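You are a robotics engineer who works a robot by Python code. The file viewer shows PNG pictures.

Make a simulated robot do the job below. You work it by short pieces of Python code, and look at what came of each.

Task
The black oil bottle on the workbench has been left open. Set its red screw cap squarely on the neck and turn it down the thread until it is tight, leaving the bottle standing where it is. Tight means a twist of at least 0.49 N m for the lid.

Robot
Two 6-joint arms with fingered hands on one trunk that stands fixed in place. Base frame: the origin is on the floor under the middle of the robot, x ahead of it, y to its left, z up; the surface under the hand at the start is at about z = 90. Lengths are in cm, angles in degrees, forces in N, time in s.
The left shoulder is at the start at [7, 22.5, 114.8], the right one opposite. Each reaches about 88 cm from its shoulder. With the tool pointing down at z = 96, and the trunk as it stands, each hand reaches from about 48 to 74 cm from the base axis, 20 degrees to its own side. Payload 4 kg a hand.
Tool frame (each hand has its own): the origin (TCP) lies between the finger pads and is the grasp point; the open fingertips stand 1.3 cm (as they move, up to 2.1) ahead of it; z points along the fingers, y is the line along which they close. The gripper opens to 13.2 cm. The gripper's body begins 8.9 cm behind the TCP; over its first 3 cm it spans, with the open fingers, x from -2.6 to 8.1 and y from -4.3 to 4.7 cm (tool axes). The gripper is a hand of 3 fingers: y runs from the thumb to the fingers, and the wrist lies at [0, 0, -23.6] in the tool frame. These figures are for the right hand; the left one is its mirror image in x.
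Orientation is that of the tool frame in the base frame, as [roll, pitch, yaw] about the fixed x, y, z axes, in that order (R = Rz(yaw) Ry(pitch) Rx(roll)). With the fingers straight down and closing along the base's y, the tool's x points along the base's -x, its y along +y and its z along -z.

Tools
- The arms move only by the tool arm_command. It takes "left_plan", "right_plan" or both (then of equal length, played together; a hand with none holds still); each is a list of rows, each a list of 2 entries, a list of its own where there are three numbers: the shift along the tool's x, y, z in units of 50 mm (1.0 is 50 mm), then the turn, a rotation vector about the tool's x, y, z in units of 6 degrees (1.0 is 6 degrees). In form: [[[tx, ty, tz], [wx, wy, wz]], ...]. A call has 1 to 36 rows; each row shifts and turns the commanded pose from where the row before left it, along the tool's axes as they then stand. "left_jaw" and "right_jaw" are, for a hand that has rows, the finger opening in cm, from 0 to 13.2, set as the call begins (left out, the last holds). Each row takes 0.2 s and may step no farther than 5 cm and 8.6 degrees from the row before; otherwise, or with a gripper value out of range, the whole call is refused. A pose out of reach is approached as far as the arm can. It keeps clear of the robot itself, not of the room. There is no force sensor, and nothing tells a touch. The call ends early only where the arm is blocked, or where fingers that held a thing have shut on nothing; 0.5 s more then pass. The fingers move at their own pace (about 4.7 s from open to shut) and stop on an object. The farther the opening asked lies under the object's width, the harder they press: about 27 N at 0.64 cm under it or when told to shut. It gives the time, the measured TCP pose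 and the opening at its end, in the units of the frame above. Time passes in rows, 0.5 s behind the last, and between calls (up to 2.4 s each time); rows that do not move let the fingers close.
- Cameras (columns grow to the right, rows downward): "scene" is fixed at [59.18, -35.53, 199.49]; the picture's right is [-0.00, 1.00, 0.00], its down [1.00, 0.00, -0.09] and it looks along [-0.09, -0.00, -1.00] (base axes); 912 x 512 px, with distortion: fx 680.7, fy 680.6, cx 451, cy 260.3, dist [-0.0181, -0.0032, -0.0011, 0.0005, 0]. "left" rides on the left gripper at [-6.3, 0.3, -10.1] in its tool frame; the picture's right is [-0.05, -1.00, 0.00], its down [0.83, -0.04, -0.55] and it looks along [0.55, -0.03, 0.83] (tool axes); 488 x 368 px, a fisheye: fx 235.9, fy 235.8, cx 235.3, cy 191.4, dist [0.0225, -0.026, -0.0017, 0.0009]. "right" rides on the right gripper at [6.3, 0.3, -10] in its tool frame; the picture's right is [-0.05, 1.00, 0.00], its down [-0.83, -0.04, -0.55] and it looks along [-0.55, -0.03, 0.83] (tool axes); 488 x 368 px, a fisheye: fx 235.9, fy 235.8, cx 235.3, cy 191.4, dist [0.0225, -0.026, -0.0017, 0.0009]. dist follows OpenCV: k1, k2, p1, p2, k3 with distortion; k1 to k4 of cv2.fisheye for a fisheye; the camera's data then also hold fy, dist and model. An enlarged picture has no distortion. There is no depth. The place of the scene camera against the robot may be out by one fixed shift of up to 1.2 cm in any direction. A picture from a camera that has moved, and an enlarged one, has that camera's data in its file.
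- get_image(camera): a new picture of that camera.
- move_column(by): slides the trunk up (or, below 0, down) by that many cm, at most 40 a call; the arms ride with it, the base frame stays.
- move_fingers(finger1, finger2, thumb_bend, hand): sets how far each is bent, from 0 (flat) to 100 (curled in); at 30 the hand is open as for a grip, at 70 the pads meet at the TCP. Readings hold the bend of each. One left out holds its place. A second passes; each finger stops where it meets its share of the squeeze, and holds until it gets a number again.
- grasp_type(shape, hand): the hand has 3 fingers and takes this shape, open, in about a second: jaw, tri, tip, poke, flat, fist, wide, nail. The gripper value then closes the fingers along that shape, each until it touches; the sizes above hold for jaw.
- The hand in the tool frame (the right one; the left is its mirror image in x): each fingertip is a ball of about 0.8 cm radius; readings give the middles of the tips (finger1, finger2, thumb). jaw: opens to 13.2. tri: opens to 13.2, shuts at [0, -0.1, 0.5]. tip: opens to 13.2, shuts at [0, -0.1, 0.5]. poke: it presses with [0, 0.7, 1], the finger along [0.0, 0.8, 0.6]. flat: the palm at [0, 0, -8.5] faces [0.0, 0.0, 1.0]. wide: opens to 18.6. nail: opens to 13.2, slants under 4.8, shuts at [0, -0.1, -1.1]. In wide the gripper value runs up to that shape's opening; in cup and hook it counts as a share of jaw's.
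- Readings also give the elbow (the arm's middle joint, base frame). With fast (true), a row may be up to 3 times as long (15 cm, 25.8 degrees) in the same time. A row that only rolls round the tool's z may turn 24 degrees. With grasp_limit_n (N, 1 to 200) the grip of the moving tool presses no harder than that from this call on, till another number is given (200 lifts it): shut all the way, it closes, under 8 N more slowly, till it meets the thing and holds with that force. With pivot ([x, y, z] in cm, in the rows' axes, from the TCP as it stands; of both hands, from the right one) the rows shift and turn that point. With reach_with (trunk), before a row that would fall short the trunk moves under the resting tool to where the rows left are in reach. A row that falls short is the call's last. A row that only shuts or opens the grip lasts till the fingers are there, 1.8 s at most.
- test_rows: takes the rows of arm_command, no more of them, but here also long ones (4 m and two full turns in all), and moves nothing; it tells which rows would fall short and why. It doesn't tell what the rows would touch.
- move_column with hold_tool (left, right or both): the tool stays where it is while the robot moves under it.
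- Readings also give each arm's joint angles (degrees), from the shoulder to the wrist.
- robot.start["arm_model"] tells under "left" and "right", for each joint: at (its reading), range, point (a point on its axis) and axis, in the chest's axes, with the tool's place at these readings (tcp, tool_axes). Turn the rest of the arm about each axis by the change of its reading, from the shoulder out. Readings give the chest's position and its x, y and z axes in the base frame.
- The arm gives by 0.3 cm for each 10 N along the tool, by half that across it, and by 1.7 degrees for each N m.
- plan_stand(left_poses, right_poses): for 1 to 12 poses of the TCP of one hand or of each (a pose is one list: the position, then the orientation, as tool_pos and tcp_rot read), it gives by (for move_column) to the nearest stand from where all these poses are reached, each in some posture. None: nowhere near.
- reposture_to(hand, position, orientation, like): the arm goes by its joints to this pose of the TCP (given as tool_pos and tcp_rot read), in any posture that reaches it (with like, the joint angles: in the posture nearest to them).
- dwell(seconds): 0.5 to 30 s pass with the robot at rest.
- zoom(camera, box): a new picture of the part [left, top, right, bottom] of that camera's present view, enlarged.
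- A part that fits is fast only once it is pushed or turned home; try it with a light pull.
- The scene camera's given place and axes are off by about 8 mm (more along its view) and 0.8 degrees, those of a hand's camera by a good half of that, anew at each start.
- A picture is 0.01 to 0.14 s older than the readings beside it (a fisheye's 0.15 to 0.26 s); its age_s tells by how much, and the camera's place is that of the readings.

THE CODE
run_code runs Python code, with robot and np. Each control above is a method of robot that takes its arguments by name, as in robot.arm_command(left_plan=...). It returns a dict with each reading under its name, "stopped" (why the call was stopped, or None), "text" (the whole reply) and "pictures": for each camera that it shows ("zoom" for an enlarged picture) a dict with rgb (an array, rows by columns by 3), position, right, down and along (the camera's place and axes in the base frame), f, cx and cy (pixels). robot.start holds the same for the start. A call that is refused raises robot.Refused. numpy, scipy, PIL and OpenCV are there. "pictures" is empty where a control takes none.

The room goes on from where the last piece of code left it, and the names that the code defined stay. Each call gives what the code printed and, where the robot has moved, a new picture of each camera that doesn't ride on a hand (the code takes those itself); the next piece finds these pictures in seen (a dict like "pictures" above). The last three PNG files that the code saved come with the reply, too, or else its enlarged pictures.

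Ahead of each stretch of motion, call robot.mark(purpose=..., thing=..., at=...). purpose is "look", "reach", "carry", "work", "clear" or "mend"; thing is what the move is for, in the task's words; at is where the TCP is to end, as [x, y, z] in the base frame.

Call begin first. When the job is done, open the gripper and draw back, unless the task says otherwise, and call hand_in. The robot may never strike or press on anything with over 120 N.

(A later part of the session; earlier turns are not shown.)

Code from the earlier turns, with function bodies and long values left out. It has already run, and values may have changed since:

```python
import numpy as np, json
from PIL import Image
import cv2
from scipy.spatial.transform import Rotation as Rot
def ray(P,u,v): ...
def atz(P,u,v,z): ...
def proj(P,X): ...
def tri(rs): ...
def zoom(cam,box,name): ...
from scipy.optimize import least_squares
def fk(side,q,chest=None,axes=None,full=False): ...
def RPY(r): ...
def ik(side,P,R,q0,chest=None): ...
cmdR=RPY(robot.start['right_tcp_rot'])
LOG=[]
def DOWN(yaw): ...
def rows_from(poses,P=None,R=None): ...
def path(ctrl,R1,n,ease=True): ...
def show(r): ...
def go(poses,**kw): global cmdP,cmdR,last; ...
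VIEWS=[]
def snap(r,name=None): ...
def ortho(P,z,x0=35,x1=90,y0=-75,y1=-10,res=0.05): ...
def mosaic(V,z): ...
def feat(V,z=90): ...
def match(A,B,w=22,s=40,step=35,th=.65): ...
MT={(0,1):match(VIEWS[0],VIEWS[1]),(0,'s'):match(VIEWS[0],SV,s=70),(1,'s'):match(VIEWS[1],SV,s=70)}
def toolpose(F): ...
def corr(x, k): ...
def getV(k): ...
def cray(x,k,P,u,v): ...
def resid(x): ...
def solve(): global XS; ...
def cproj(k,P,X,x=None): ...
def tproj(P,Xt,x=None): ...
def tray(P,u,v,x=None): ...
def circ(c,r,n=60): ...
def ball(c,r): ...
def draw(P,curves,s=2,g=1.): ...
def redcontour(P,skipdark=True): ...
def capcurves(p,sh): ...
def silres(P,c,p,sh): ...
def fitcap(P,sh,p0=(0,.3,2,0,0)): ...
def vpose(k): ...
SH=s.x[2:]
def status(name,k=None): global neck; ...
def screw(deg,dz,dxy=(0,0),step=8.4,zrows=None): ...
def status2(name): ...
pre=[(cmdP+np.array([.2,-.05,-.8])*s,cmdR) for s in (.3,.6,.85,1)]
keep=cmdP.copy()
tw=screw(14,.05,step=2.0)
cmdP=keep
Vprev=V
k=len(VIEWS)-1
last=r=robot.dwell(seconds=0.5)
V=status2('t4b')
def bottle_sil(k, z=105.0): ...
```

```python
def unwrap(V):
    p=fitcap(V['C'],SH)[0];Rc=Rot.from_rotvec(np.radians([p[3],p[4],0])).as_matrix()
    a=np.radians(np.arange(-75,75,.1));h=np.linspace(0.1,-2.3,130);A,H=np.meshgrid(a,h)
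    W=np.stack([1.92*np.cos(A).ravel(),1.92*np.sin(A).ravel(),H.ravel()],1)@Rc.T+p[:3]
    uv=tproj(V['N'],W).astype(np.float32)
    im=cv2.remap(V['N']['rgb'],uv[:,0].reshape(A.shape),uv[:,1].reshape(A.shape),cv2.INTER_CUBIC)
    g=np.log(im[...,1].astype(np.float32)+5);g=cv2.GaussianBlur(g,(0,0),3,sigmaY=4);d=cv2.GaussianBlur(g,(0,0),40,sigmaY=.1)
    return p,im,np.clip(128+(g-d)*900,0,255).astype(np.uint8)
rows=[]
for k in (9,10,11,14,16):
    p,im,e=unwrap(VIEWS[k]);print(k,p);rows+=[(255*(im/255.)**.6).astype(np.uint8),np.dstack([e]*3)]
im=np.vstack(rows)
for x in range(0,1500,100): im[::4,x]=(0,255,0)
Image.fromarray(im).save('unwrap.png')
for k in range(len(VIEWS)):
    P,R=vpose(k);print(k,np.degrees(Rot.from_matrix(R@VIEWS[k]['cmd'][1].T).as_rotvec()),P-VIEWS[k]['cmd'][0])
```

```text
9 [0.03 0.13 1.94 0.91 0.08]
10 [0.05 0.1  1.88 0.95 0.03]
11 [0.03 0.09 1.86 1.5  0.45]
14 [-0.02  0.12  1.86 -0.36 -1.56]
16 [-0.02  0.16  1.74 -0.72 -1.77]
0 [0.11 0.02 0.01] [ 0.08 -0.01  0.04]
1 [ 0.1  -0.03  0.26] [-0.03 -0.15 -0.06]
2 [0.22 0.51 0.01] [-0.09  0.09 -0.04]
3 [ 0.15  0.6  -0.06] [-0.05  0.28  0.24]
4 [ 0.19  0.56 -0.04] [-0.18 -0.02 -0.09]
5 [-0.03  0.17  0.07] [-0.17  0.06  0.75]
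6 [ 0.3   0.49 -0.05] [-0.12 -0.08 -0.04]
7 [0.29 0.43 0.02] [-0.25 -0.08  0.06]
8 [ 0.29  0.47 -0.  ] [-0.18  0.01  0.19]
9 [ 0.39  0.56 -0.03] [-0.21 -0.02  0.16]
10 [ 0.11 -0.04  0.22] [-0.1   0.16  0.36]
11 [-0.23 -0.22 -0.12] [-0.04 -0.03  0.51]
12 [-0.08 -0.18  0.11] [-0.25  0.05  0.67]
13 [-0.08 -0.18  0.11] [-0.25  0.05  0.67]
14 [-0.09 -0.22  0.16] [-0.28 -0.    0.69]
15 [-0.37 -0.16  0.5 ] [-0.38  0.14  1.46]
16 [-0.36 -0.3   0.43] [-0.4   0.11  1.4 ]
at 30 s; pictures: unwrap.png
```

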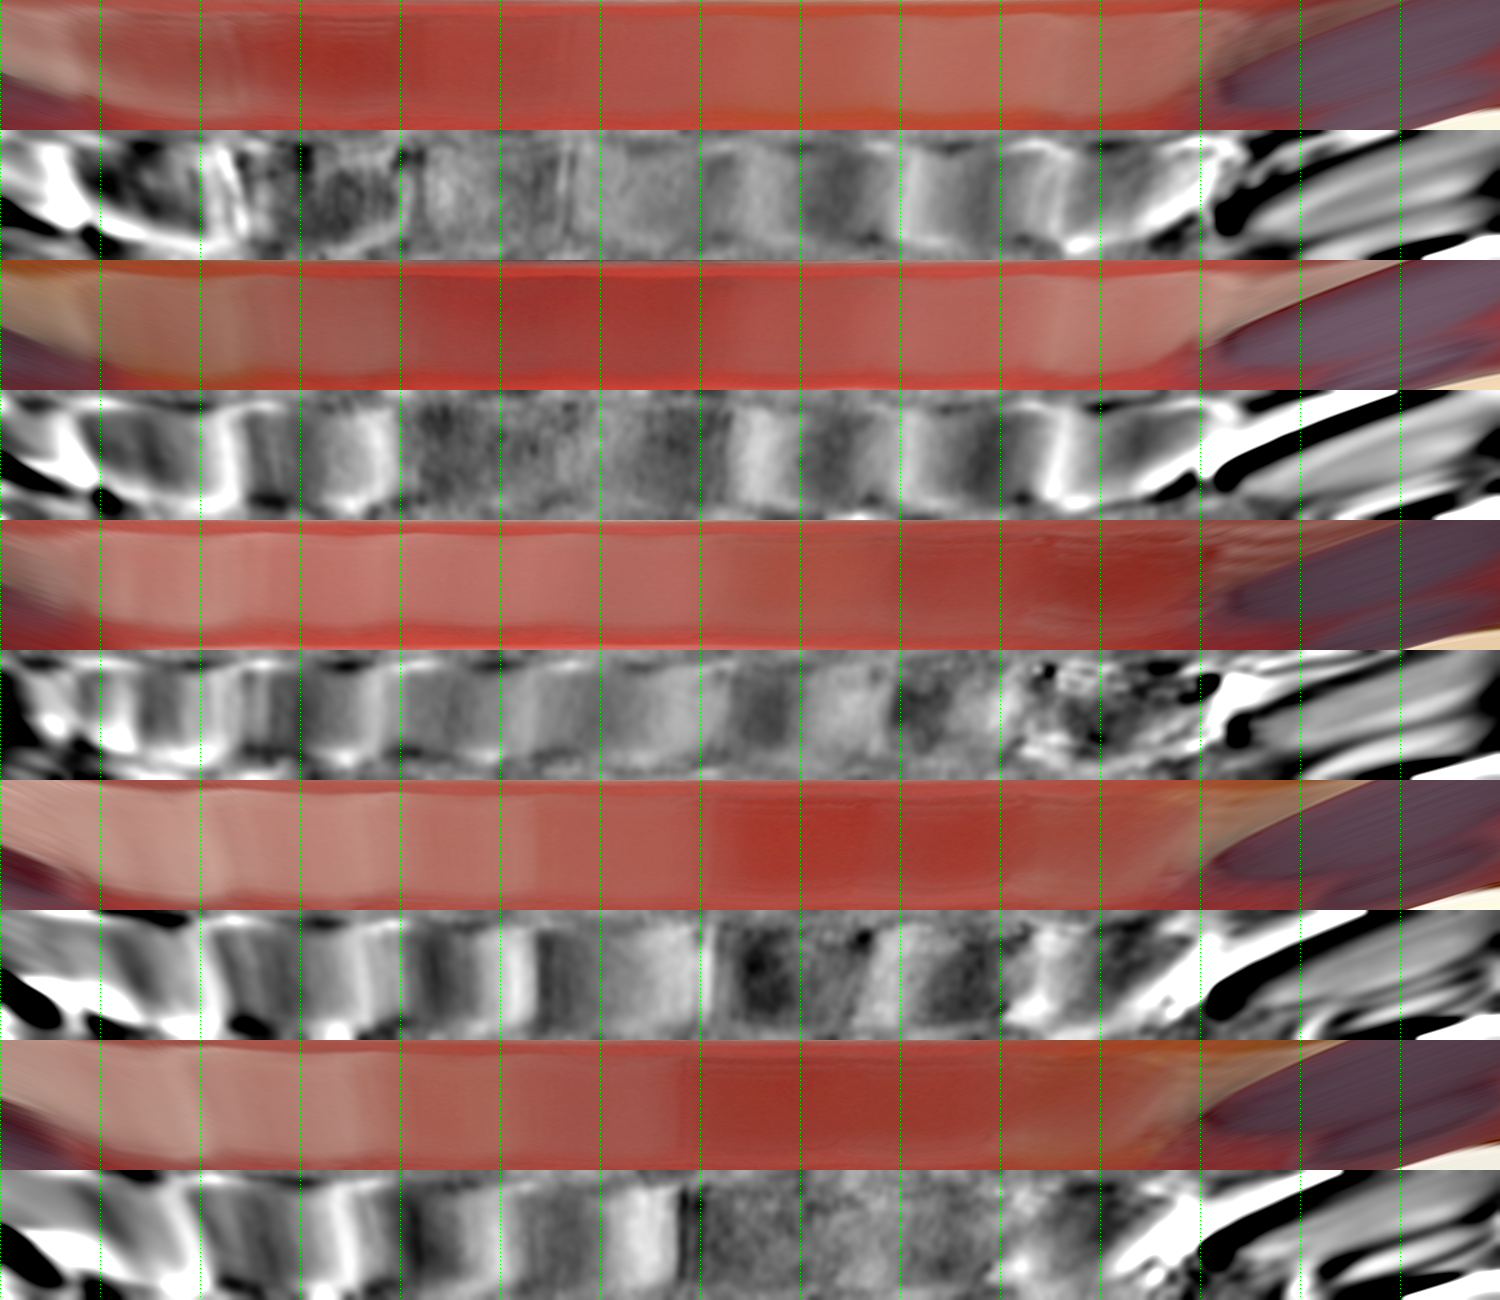

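```python
def press_turn(dz,deg,tilt,npre=3,step=2.0):
    global cmdP,cmdR
    kP,kR=cmdP.copy(),cmdR.copy();pre=[];g=np.array([0,0,.6])
    for i in range(1,npre+1):
        s=i/npre;R=Rot.from_rotvec(np.radians([tilt[0]*s,tilt[1]*s,0])).as_matrix()@kR
        pre.append((kP+kR@g-R@g+np.array([.16,-.09,-1])*dz*s,R))
    cmdP,cmdR=pre[-1][0].copy(),pre[-1][1];tw=screw(deg,0,step=step);cmdP,cmdR=kP,kR
    return pre+tw+[tw[-1]]*3
AX=np.array([0,.13,0])
def report(name):
    V=status2(name);k=len(VIEWS)-1;P,R=vpose(k)
    print('wind-up',np.degrees(Rot.from_matrix(R@cmdR.T).as_rotvec()),'give',P-cmdP,last['chest axes'][2])
    rows=[]
    for kk in [11,14]+list(range(16,k+1)):
        p,im,e=unwrap(VIEWS[kk]);rows+=[np.dstack([e]*3)]
    im=np.vstack(rows)
    for x in range(0,1500,100): im[::4,x]=(0,255,0)
    b=np.hstack([bottle_sil(kk)[:,50:550] for kk in (16,k-1,k)])
    Image.fromarray(np.vstack([im,b])).save(name+'_u.png');return V
_solve=solve
def solve():
    import io,contextlib
    with contextlib.redirect_stdout(io.StringIO()): _solve()
robot.mark(purpose='work',thing='red screw cap',at=[60.5,-46.9,112.0])
r=go(press_turn(.7,8,(.55,.75)))
V=report('t5')
```

```text
t 32.4 stop None pos [ 60.44 -46.79 111.92] rot [-179.9, 0.0, -76.3] open 3.37 | dP [-0.51  0.28  1.94] dR [-0.38 -0.4   0.7 ]
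   q [139.1, 26.3, 0.0, 48.1, -19.1, -87.1, 149.1] tips [[1.23, 2.34, 0.42], [-1.29, 2.38, 0.41], [-0.01, -2.24, 0.29]] bend [61.0, 61.0, 61.0] chest [1.65, 0.4, 114.69]
neck in tool [0.07 0.03 1.17] cap [-0.04  0.18  1.61 -0.27 -1.87] cap rim base [ 60.24 -46.88 110.33]
wind-up [-0.4  -0.5   0.78] give [-0.53  0.2   1.97] [0.0148, 0.003, 0.9999]
at 32 s; pictures: scene, t5_s.png, t5.png, t5_u.png
```

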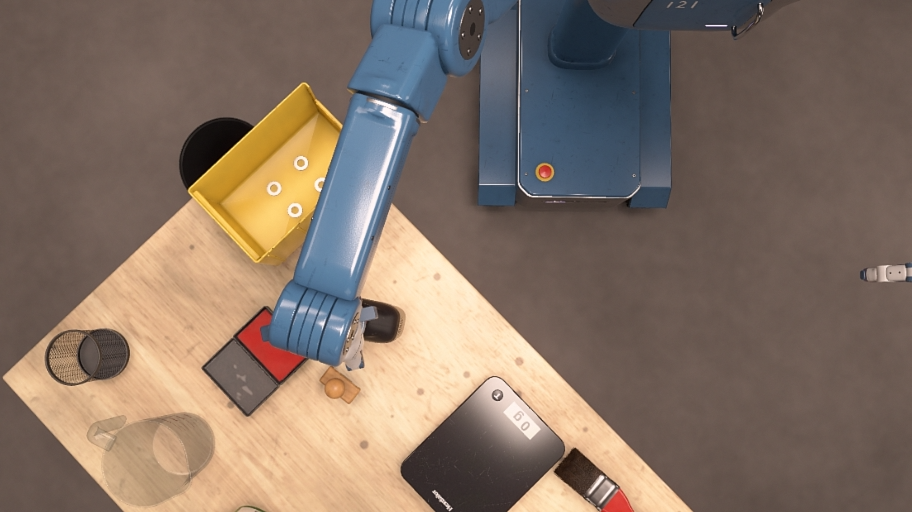

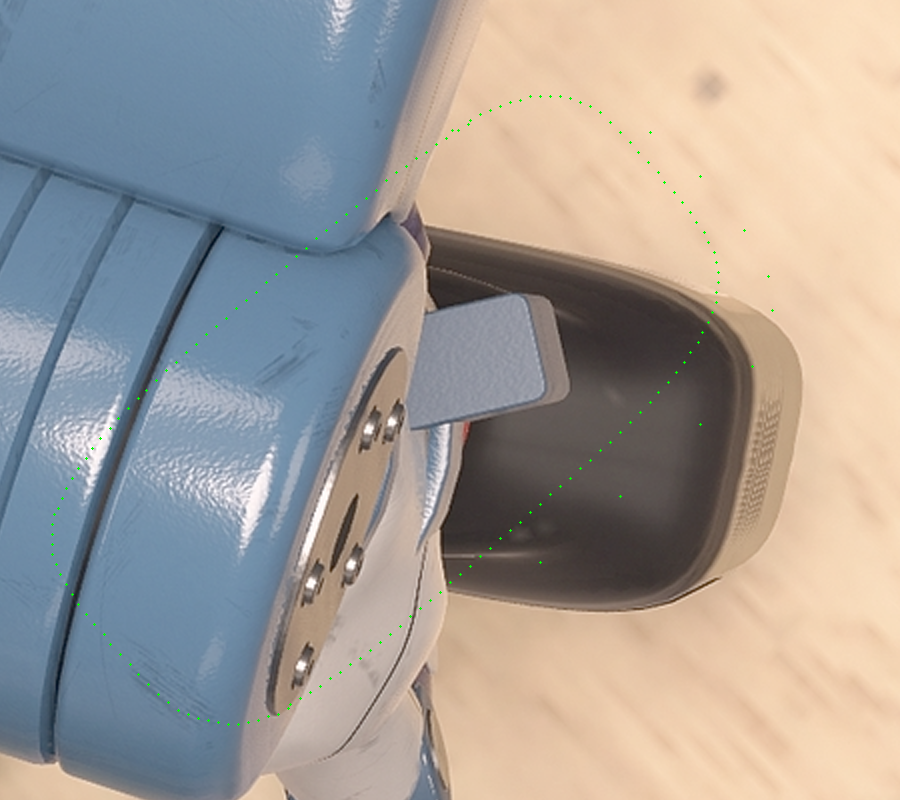

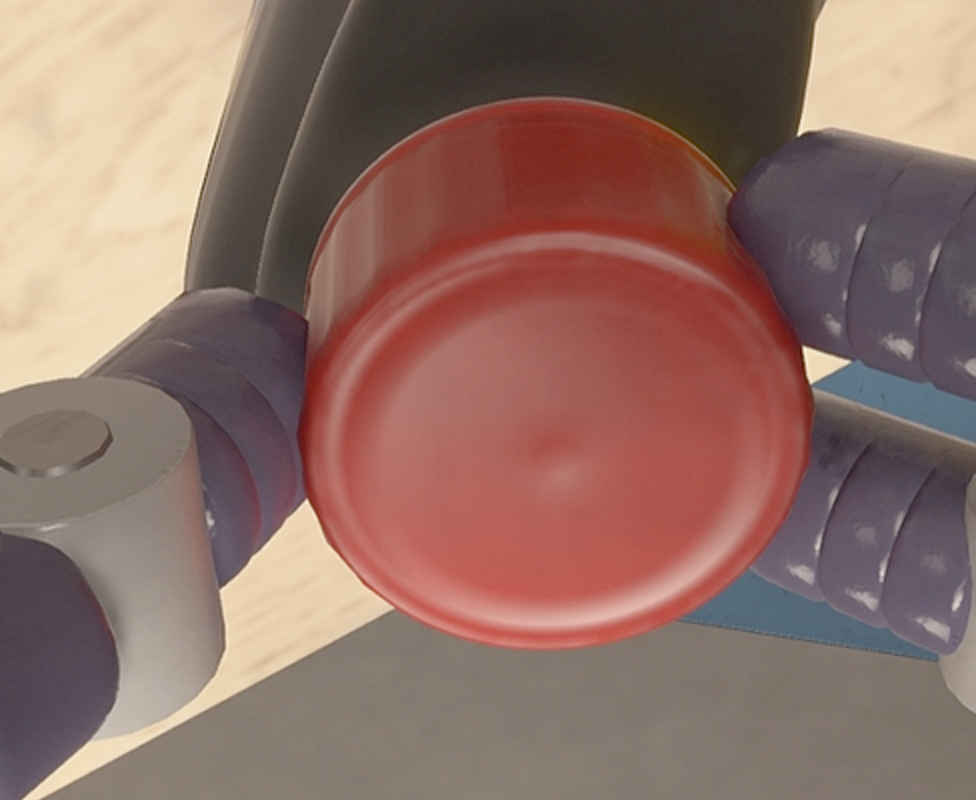

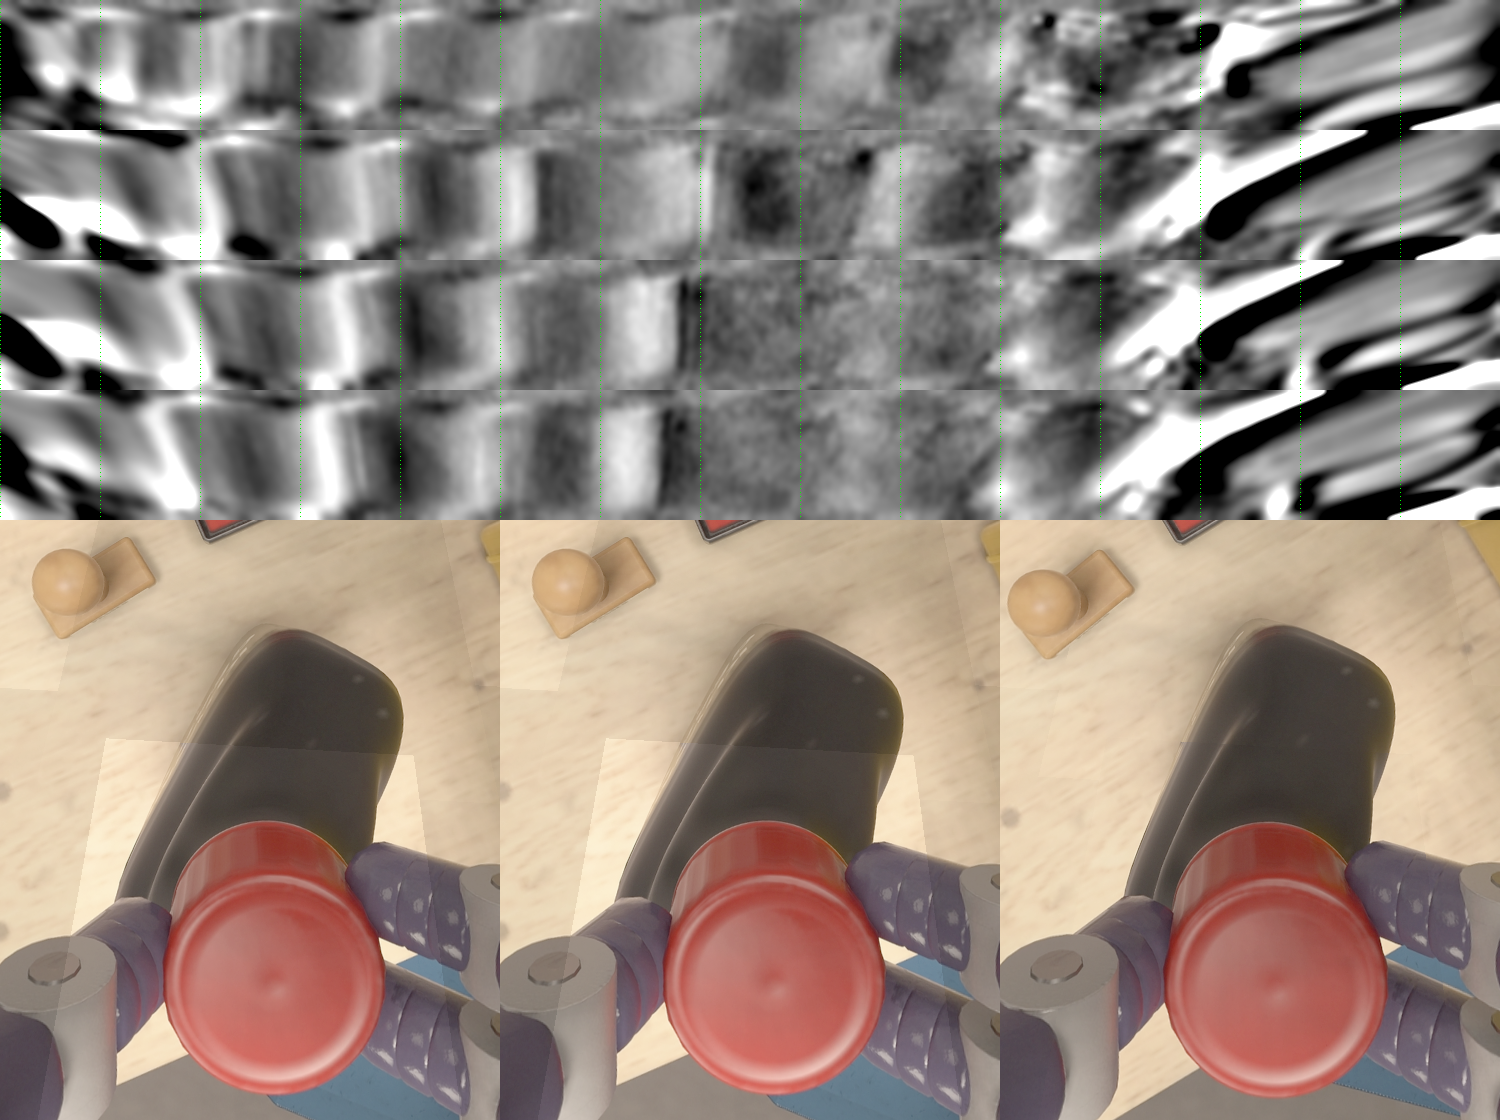

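```python
robot.mark(purpose='work',thing='red screw cap',at=[60.5,-46.9,111.8])
r=go(press_turn(.7,8,(.1,.15)))
V=report('t6')
```

```text
t 34.5 stop None pos [ 60.38 -46.77 111.69] rot [-180.0, 0.2, -84.4] open 3.41 | dP [-0.68  0.38  2.41] dR [-0.3  -0.43  0.6 ]
   q [138.6, 26.4, 0.0, 48.0, -18.9, -86.9, 157.1] tips [[1.24, 2.28, 0.29], [-1.29, 2.38, 0.41], [0.02, -2.38, 0.32]] bend [62.0, 61.0, 60.0] chest [1.72, 0.34, 114.71]
neck in tool [ 0.07 -0.04  0.89] cap [-0.09  0.17  1.34 -0.62 -2.37] cap rim base [ 60.18 -46.81 110.36]
wind-up [-0.45 -0.59  0.65] give [-0.7   0.27  2.42] [0.0135, 0.0034, 0.9999]
at 35 s; pictures: scene, t6_s.png, t6.png, t6_u.png
```

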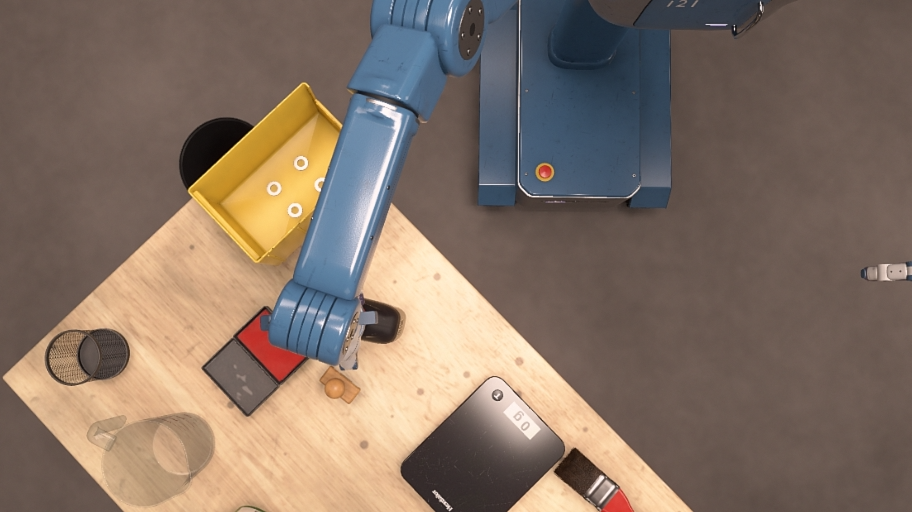

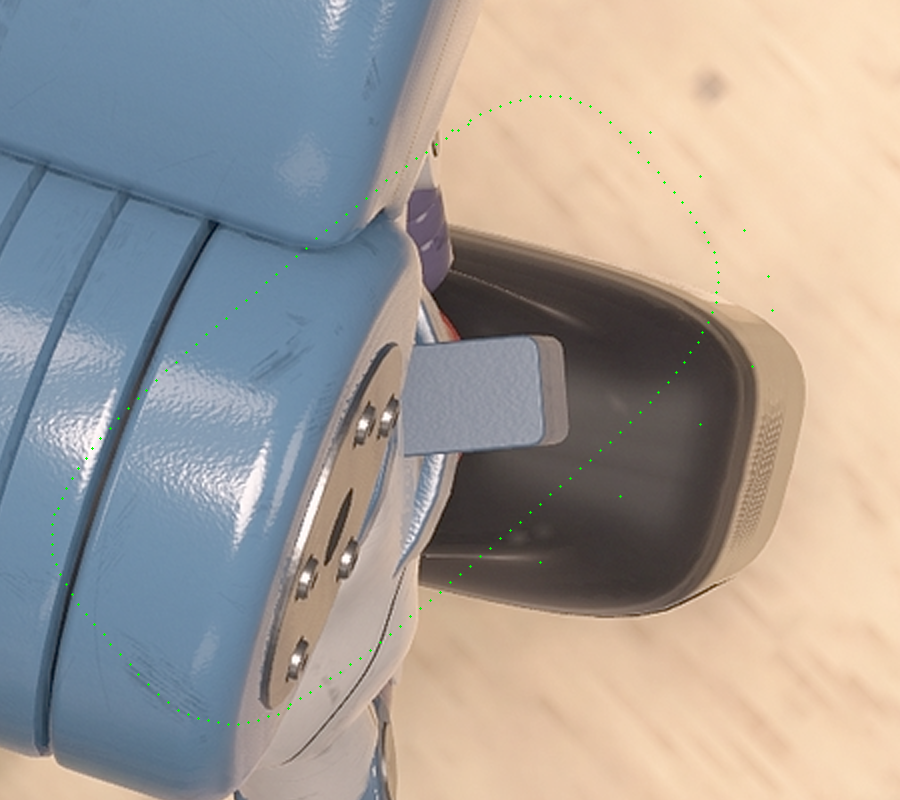

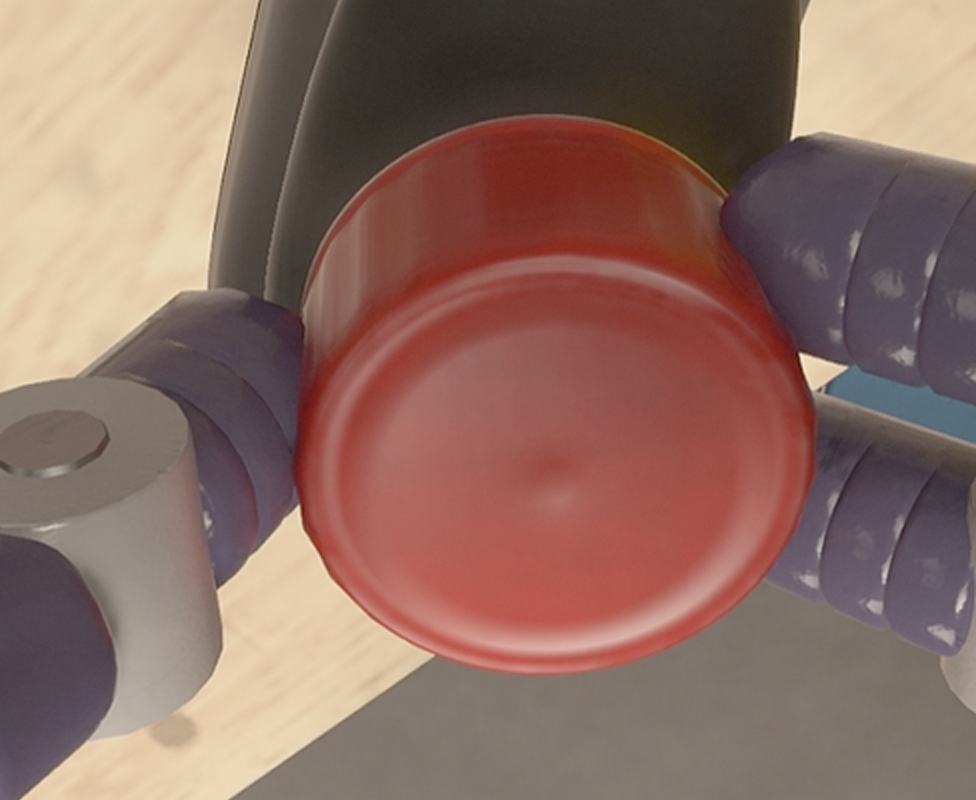

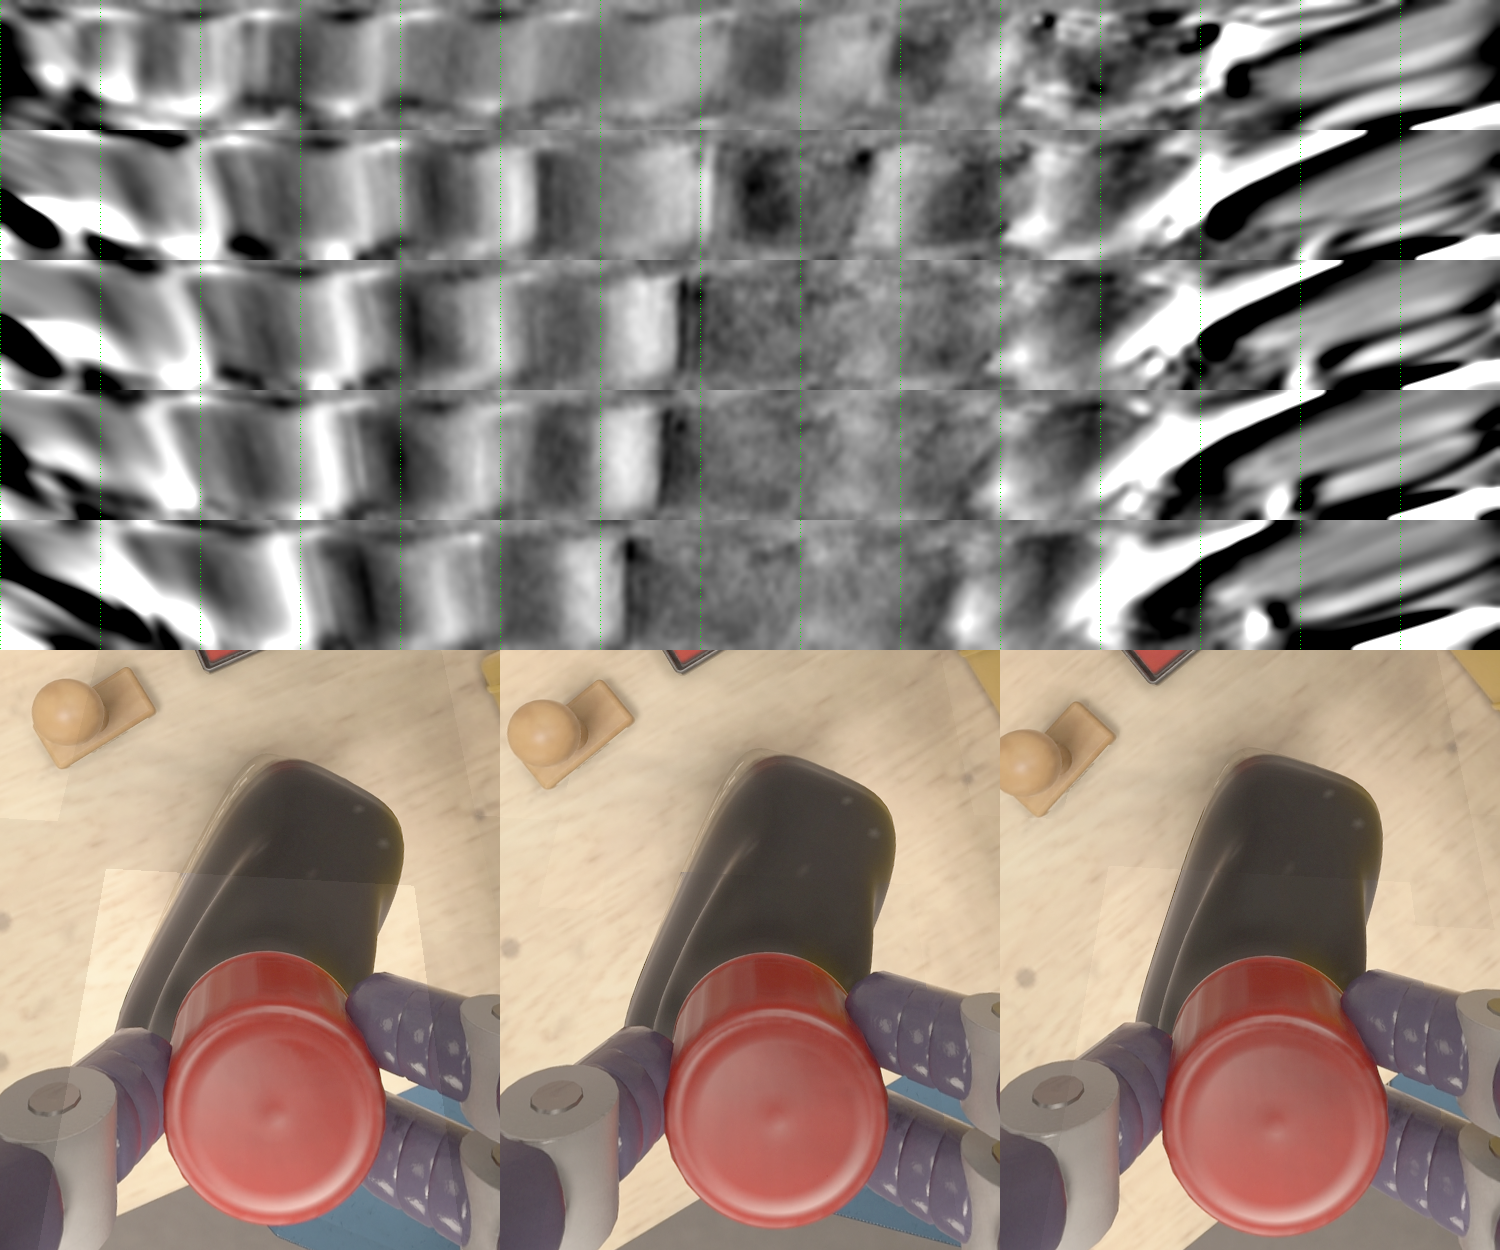

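```python
import copy
reads=[robot.start]+[l[2] for l in LOG]
AM0=copy.deepcopy(robot.start['arm_model'])
# fit joint zero offsets and link scale to the readings
def fk2(q,x,chest,axes):
    m=AM0['right'];C=np.array(axes).T;u,_,v=np.linalg.svd(C);C=u@v;R=np.eye(3);t=np.zeros(3);J=[]
    for i in (0,1,3,4,5,6):
        a=np.array(m['axis'][i]);a=a/np.linalg.norm(a);p=np.array(m['point'][i])
        J.append((C@R@a,np.array(chest)+C@(R@p+t)))
        Ri=Rot.from_rotvec(a*np.radians(q[i]+x[i]-m['at'][i])).as_matrix();t=R@(p-Ri@p)+t;R=R@Ri
    RR=C@R@np.array(m['tool_axes']).T
    return np.array(chest)+C@(R@np.array(m['tcp'])+t)+RR@x[7:10]+x[10:13],RR@Rot.from_rotvec(np.radians([x[13],x[14],0])).as_matrix(),J
def f(x):
    o=[x*.02]
    for rr in reads:
        P,R,_=fk2(rr['right_joint angles'],x,rr['chest position'],rr['chest axes'])
        o+=[P-rr['right_tool_pos'],np.degrees(Rot.from_matrix(R@RPY(rr['right_tcp_rot']).T).as_rotvec())]
    return np.concatenate(o)
s=least_squares(f,np.zeros(15));KX=s.x;print(KX);print(s.fun[15:].reshape(-1,6).std(0))
ch0=[2.16,-.01,114.65];ax0=[[0.9998,0,-.0192],[0,1,0],[.0192,0,.9998]];idx=[0,1,3,4,5,6]
def ik2(P,R,q0):
    def g(y):
        q=np.zeros(7);q[idx]=y;p,r_,_=fk2(q,KX,ch0,ax0);return np.r_[p-P,30*Rot.from_matrix(r_@R.T).as_rotvec()]
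    q=np.zeros(7);q[idx]=least_squares(g,np.array(q0)[idx]).x;return q
for i,(c,R,rr) in enumerate(LOG):
    qc=ik2(c,R,rr['right_joint angles']);print(i,'give %.2f'%(rr['right_tool_pos'][2]-c[2]),'q7 %.0f'%qc[6],(np.array(rr['right_joint angles'])-qc)[idx],'res',s.fun[15:].reshape(-1,6)[i+1],rr['chest axes'][1])
def arms(q):
    P,R,J=fk2(q,KX,ch0,ax0);return np.array([np.cross(a,P-p) for a,p in J])
print(arms(r['right_joint angles']))
print(arms(ik2(np.array([54.7,-22.5,121.9]),DOWN(180),[161,0,0,72,0,-87,-90])))
print(arms(ik2(np.array([57,-21,96.]),DOWN(180),[140,0,0,72,0,-70,-90])))
```

```text
[-0.94 -0.04  0.    0.18 -0.06  0.05  0.06  0.02  0.   -0.2   2.21 -0.06 -0.4  -0.01 -0.04]
[0.05 0.08 0.06 0.06 0.09 0.04]
0 give -0.06 q7 -119 [ 0.27  0.31  0.39 -0.28  0.2  -0.23] res [-0.04 -0.1   0.   -0.06 -0.1   0.01] [0.0, 1.0, 0.0]
1 give -0.05 q7 -126 [-0.07  0.03 -0.14  0.19 -0.47 -0.09] res [-0.04 -0.08  0.06  0.02 -0.08 -0.03] [0.0, 1.0, 0.0]
2 give 0.05 q7 -126 [-0.16 -0.21 -0.28  0.37 -0.61  0.02] res [-0.04 -0.08 -0.07  0.01 -0.13  0.04] [0.0, 1.0, 0.0001]
3 give 0.09 q7 -126 [-0.06 -0.21 -0.18  0.37 -0.51  0.02] res [-0.02 -0.06 -0.04  0.04 -0.1   0.05] [0.0, 1.0, 0.0]
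4 give -0.08 q7 -162 [-0.01  0.06  0.26 -0.02 -0.37  0.07] res [ 0.01 -0.01 -0.09  0.02  0.02 -0.04] [0.0, 1.0, 0.0]
5 give 0.68 q7 -162 [-0.19 -0.13 -1.11  0.17 -1.21 -0.21] res [ 0.06  0.17  0.05 -0.12  0.12 -0.07] [-0.0001, 1.0, -0.0014]
6 give -0.01 q7 -163 [-0.33  0.06 -0.45  0.15 -0.64 -0.14] res [-0.01  0.08 -0.03  0.02  0.08 -0.04] [0.0, 1.0, -0.0002]
7 give -0.01 q7 -162 [ 0.03  0.18  0.01  0.05 -0.59 -0.11] res [-0.    0.12  0.01  0.13  0.13 -0.01] [0.0, 1.0, 0.0]
8 give 0.07 q7 -162 [ 0.06  0.03  0.    0.05 -0.62 -0.08] res [-0.03  0.09 -0.01  0.03  0.12  0.06] [0.0, 1.0, 0.0002]
9 give 0.18 q7 -162 [-0.46  0.05 -0.88  0.3  -1.09 -0.36] res [-0.01  0.04 -0.07  0.1  -0.03  0.03] [0.0, 1.0, -0.0004]
10 give 0.31 q7 -37 [ 0.21 -0.03  0.03 -0.04 -0.45  0.06] res [-0.02  0.02  0.05 -0.04  0.1  -0.03] [0.0, 1.0, -0.0009]
11 give 0.46 q7 81 [ 0.01 -0.16 -0.57  0.07 -0.57 -0.01] res [ 0.06 -0.04  0.06  0.   -0.02  0.01] [0.0, 1.0, -0.0008]
12 give 0.61 q7 129 [ 0.43 -0.09 -0.25 -0.04 -0.55 -0.2 ] res [ 0.05 -0.02  0.12  0.   -0.1   0.08] [0.0, 1.0, -0.001]
13 give 1.48 q7 143 [ 0.36 -0.33 -1.25 -0.03 -1.45 -0.61] res [-0.02 -0.07 -0.05 -0.03  0.01  0.  ] [0.0, 1.0, -0.002]
14 give 1.94 q7 150 [ 0.53 -0.39 -1.83  0.01 -2.06 -1.02] res [-0.1   0.06  0.05 -0.02 -0.06 -0.01] [-0.0001, 1.0, -0.003]
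15 give 2.41 q7 158 [ 0.72 -0.45 -1.99  0.08 -2.43 -0.92] res [ 0.11 -0.05 -0.04 -0.04 -0.09 -0.02] [-0.0001, 1.0, -0.0034]
[[  3.59   0.    53.94]
 [-16.61 -33.69 -18.22]
 [-17.15  17.44 -31.99]
 [  7.06  22.58   0.68]
 [ 22.76  -7.08   2.01]
 [ -0.08  -2.22  -0.01]]
[[ -7.2    0.    47.73]
 [  0.   -22.9    0.01]
 [-22.14  -0.07 -34.01]
 [ -0.02  23.71  -0.07]
 [ 23.83   0.01   2.17]
 [ -0.07  -2.19   0.  ]]
[[ 18.7    0.    50.03]
 [  0.92 -15.58   1.2 ]
 [-42.4   -2.29 -28.02]
 [  0.03  16.52  -0.05]
 [ 23.83  -0.09   2.17]
 [ -0.07  -2.19   0.  ]]
at 35 s; pictures: none, as the robot has not moved
```

```python
print(cmdP)
kP,kR=cmdP.copy(),cmdR.copy()
un=path([[60.52,-46.82,111.82]],Rot.from_rotvec(np.radians([-.7,-.8,0])).as_matrix()@cmdR@Rot.from_euler('z',-3,degrees=True).as_matrix(),4,ease=False)
cmdP,cmdR=un[-1][0].copy(),un[-1][1];back=screw(-73,0,dxy=(.12,-.1));cmdP,cmdR=kP,kR
robot.mark(purpose='mend',thing='black oil bottle',at=[60.5,-46.9,111.9])
r=go(un+back+[back[-1]])
V=report('t7')
```

```text
[ 61.06 -47.15 109.28]
t 37.5 stop None pos [ 60.39 -46.74 112.01] rot [179.7, -0.2, -8.9] open 3.3 | dP [-0.14  0.07  0.19] dR [-0.13  0.2   0.1 ]
   q [141.4, 26.2, 0.0, 51.4, -20.2, -85.9, 82.9] tips [[1.25, 2.31, 0.44], [-1.29, 2.38, 0.41], [0.02, -2.38, 0.32]] bend [61.0, 61.0, 61.0] chest [2.15, 0.03, 114.63]
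neck in tool [0.04 0.12 1.19] cap [-0.09  0.13  1.64  0.36 -1.5 ] cap rim base [ 60.29 -46.93 110.37]
wind-up [ 0.08  0.18 -2.91] give [-0.14 -0.01  0.19] [0.0186, 0.0001, 0.9998]
at 37 s; pictures: scene, t7_s.png, t7.png, t7_u.png
```

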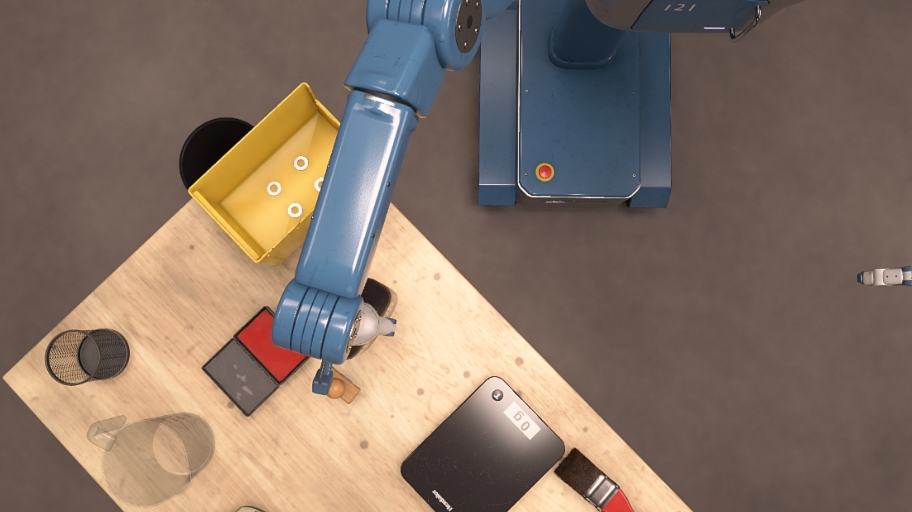

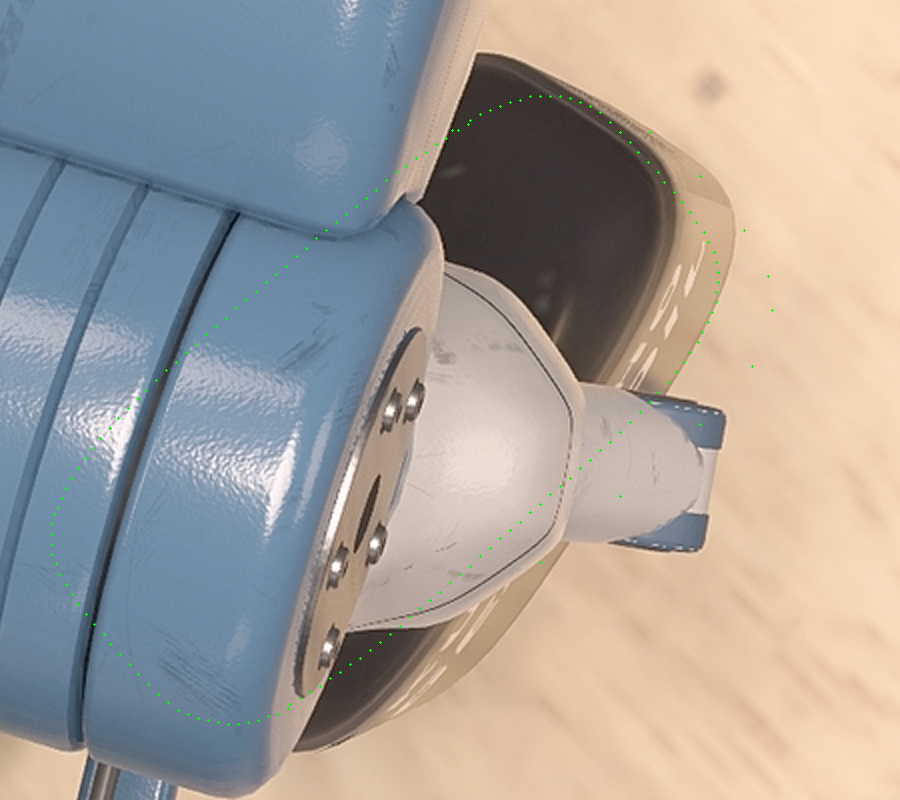

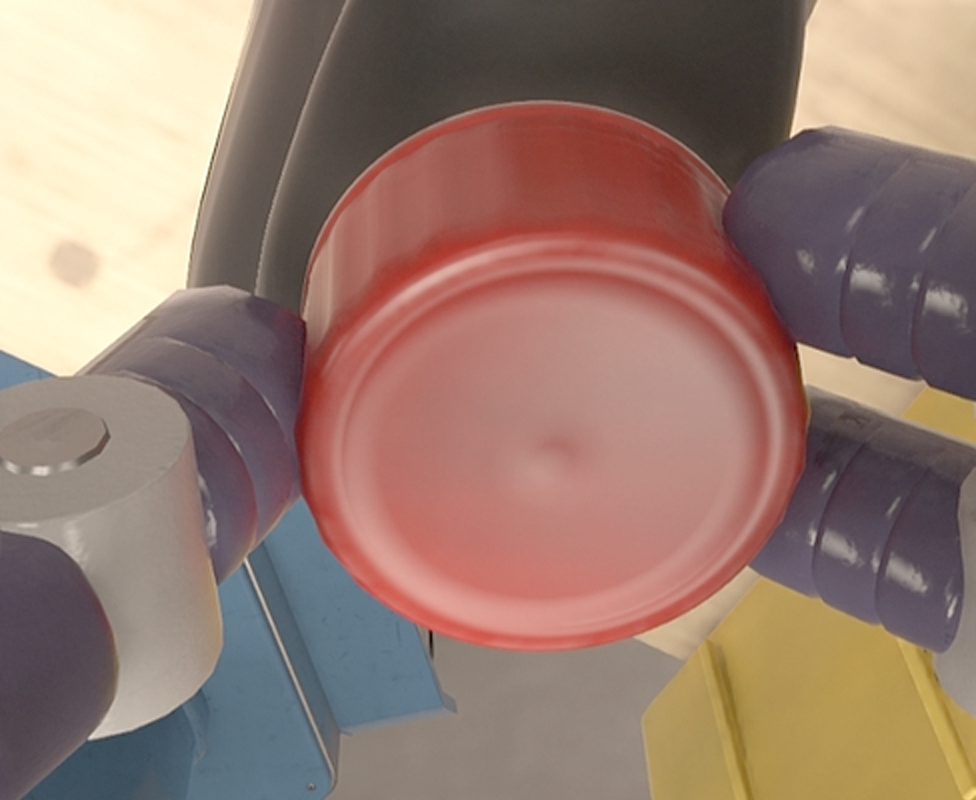

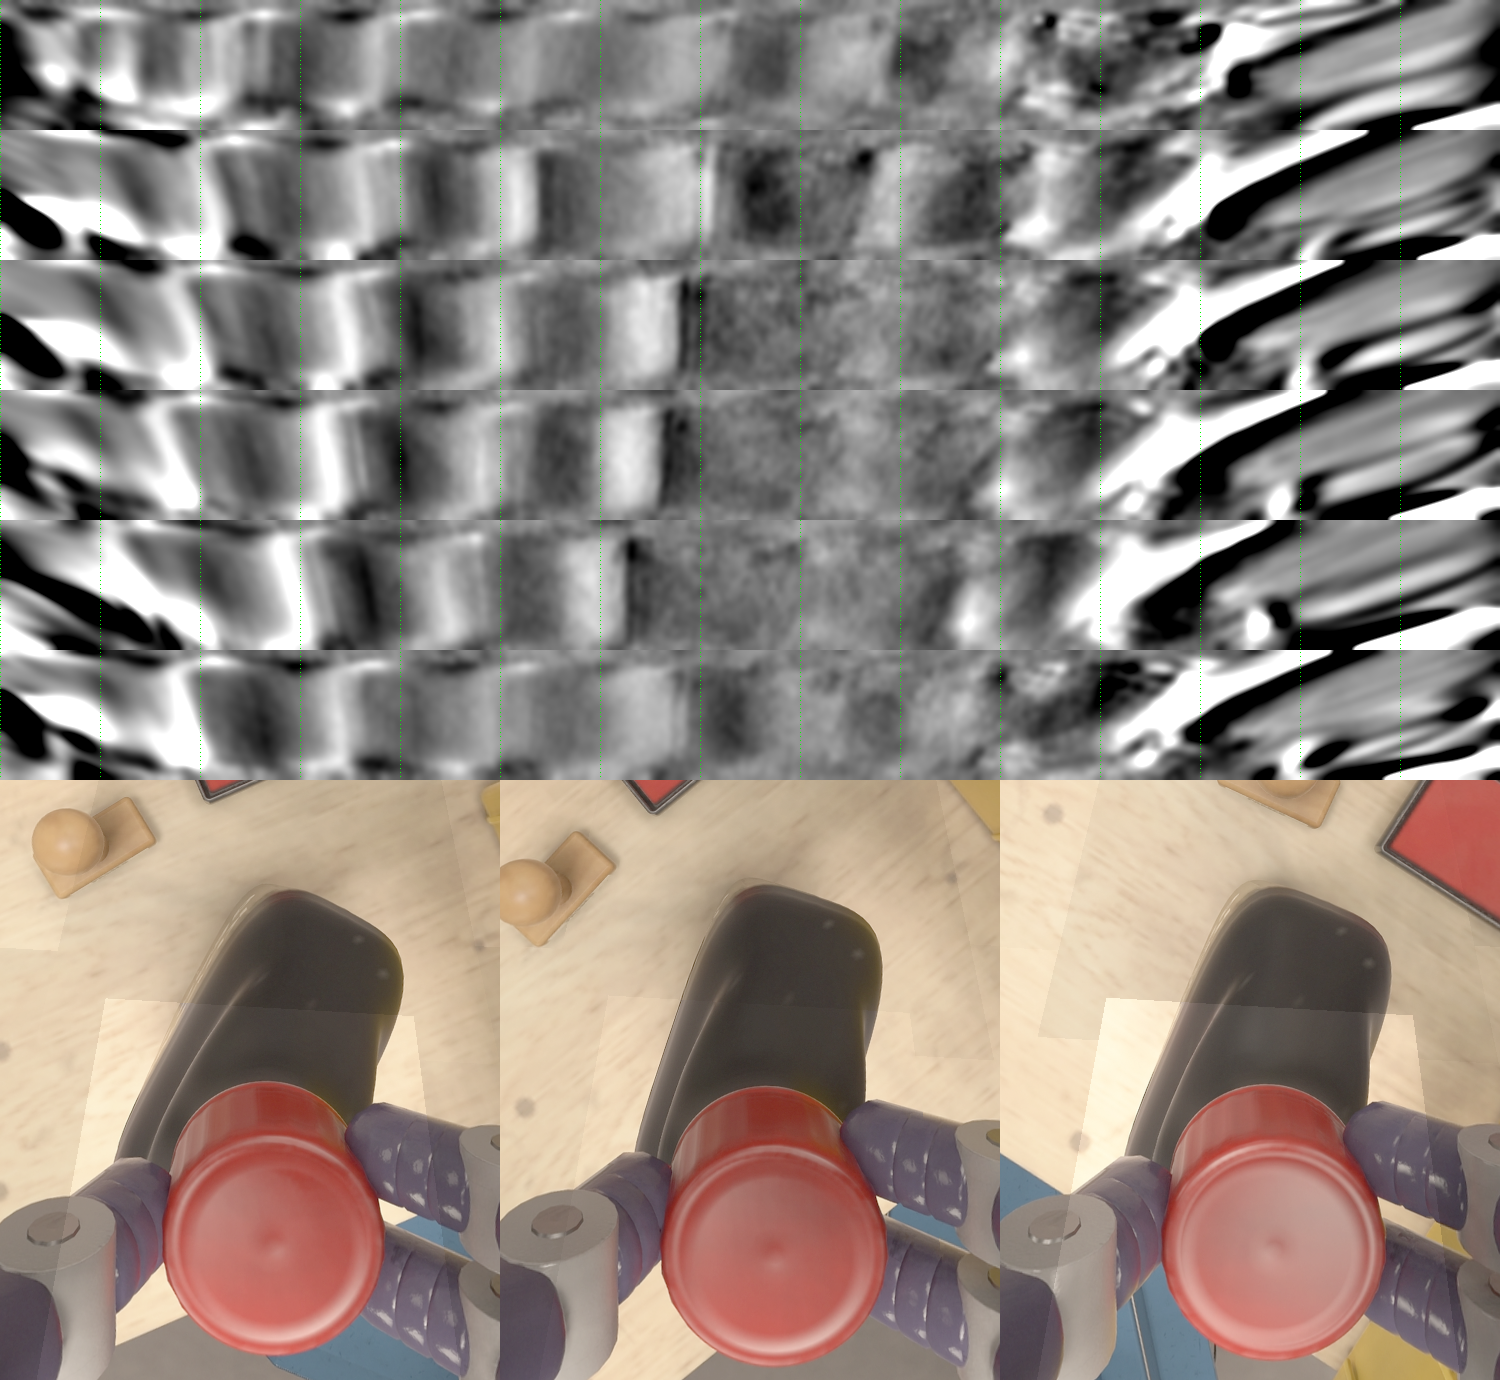

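```python
k=len(VIEWS)-1
for a in (0,1,4): MT.pop((a,k))
robot.mark(purpose='reach',thing='red screw cap',at=[60.4,-46.8,113.6])
r=go([(cmdP,cmdR)],right_jaw=4.4)
assert r['right_opening']>4.0
r=go(path([cmdP+[-.05,0,2.4]],cmdR,3))
r=go([(cmdP,cmdR)],right_jaw=2.2)
V=status2('g1')
```

```text
t 38.8 stop None pos [ 60.34 -46.81 111.79] rot [179.9, -0.1, -8.9] open 4.47 | dP [-0.19 -0.   -0.03] dR [0.09 0.27 0.1 ]
   q [141.4, 26.4, 0.0, 51.6, -20.1, -85.7, 82.8] tips [[1.2, 2.93, 0.54], [-1.24, 2.98, 0.49], [0.06, -3.05, 0.31]] bend [57.0, 57.0, 57.0] chest [2.27, 0.07, 114.77]
t 40.0 stop None pos [ 60.28 -46.53 114.3 ] rot [179.9, -0.1, -8.9] open 4.38 | dP [-0.2   0.28  0.08] dR [0.09 0.27 0.1 ]
   q [141.2, 25.3, 0.0, 47.1, -19.2, -90.0, 82.0] tips [[1.2, 2.93, 0.54], [-1.24, 2.98, 0.49], [0.06, -3.05, 0.31]] bend [57.0, 57.0, 57.0] chest [2.27, 0.08, 114.77]
t 41.2 stop None pos [ 60.25 -46.63 114.32] rot [179.9, -0.1, -8.9] open 2.0 | dP [-0.23  0.18  0.1 ] dR [0.09 0.27 0.1 ]
   q [141.2, 25.4, 0.0, 47.0, -19.3, -90.1, 81.9] tips [[1.21, 1.58, 0.42], [-1.24, 1.65, 0.4], [0.02, -1.44, 0.3]] bend [65.0, 65.0, 65.0] chest [2.26, 0.08, 114.77]
neck in tool [0.08 0.2  3.51] cap [-0.36  0.25  4.94 13.61 -2.76] cap rim base [ 59.96 -46.93 109.39]
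at 41 s; pictures: scene, g1_f.png, g1_s.png, g1.png
```

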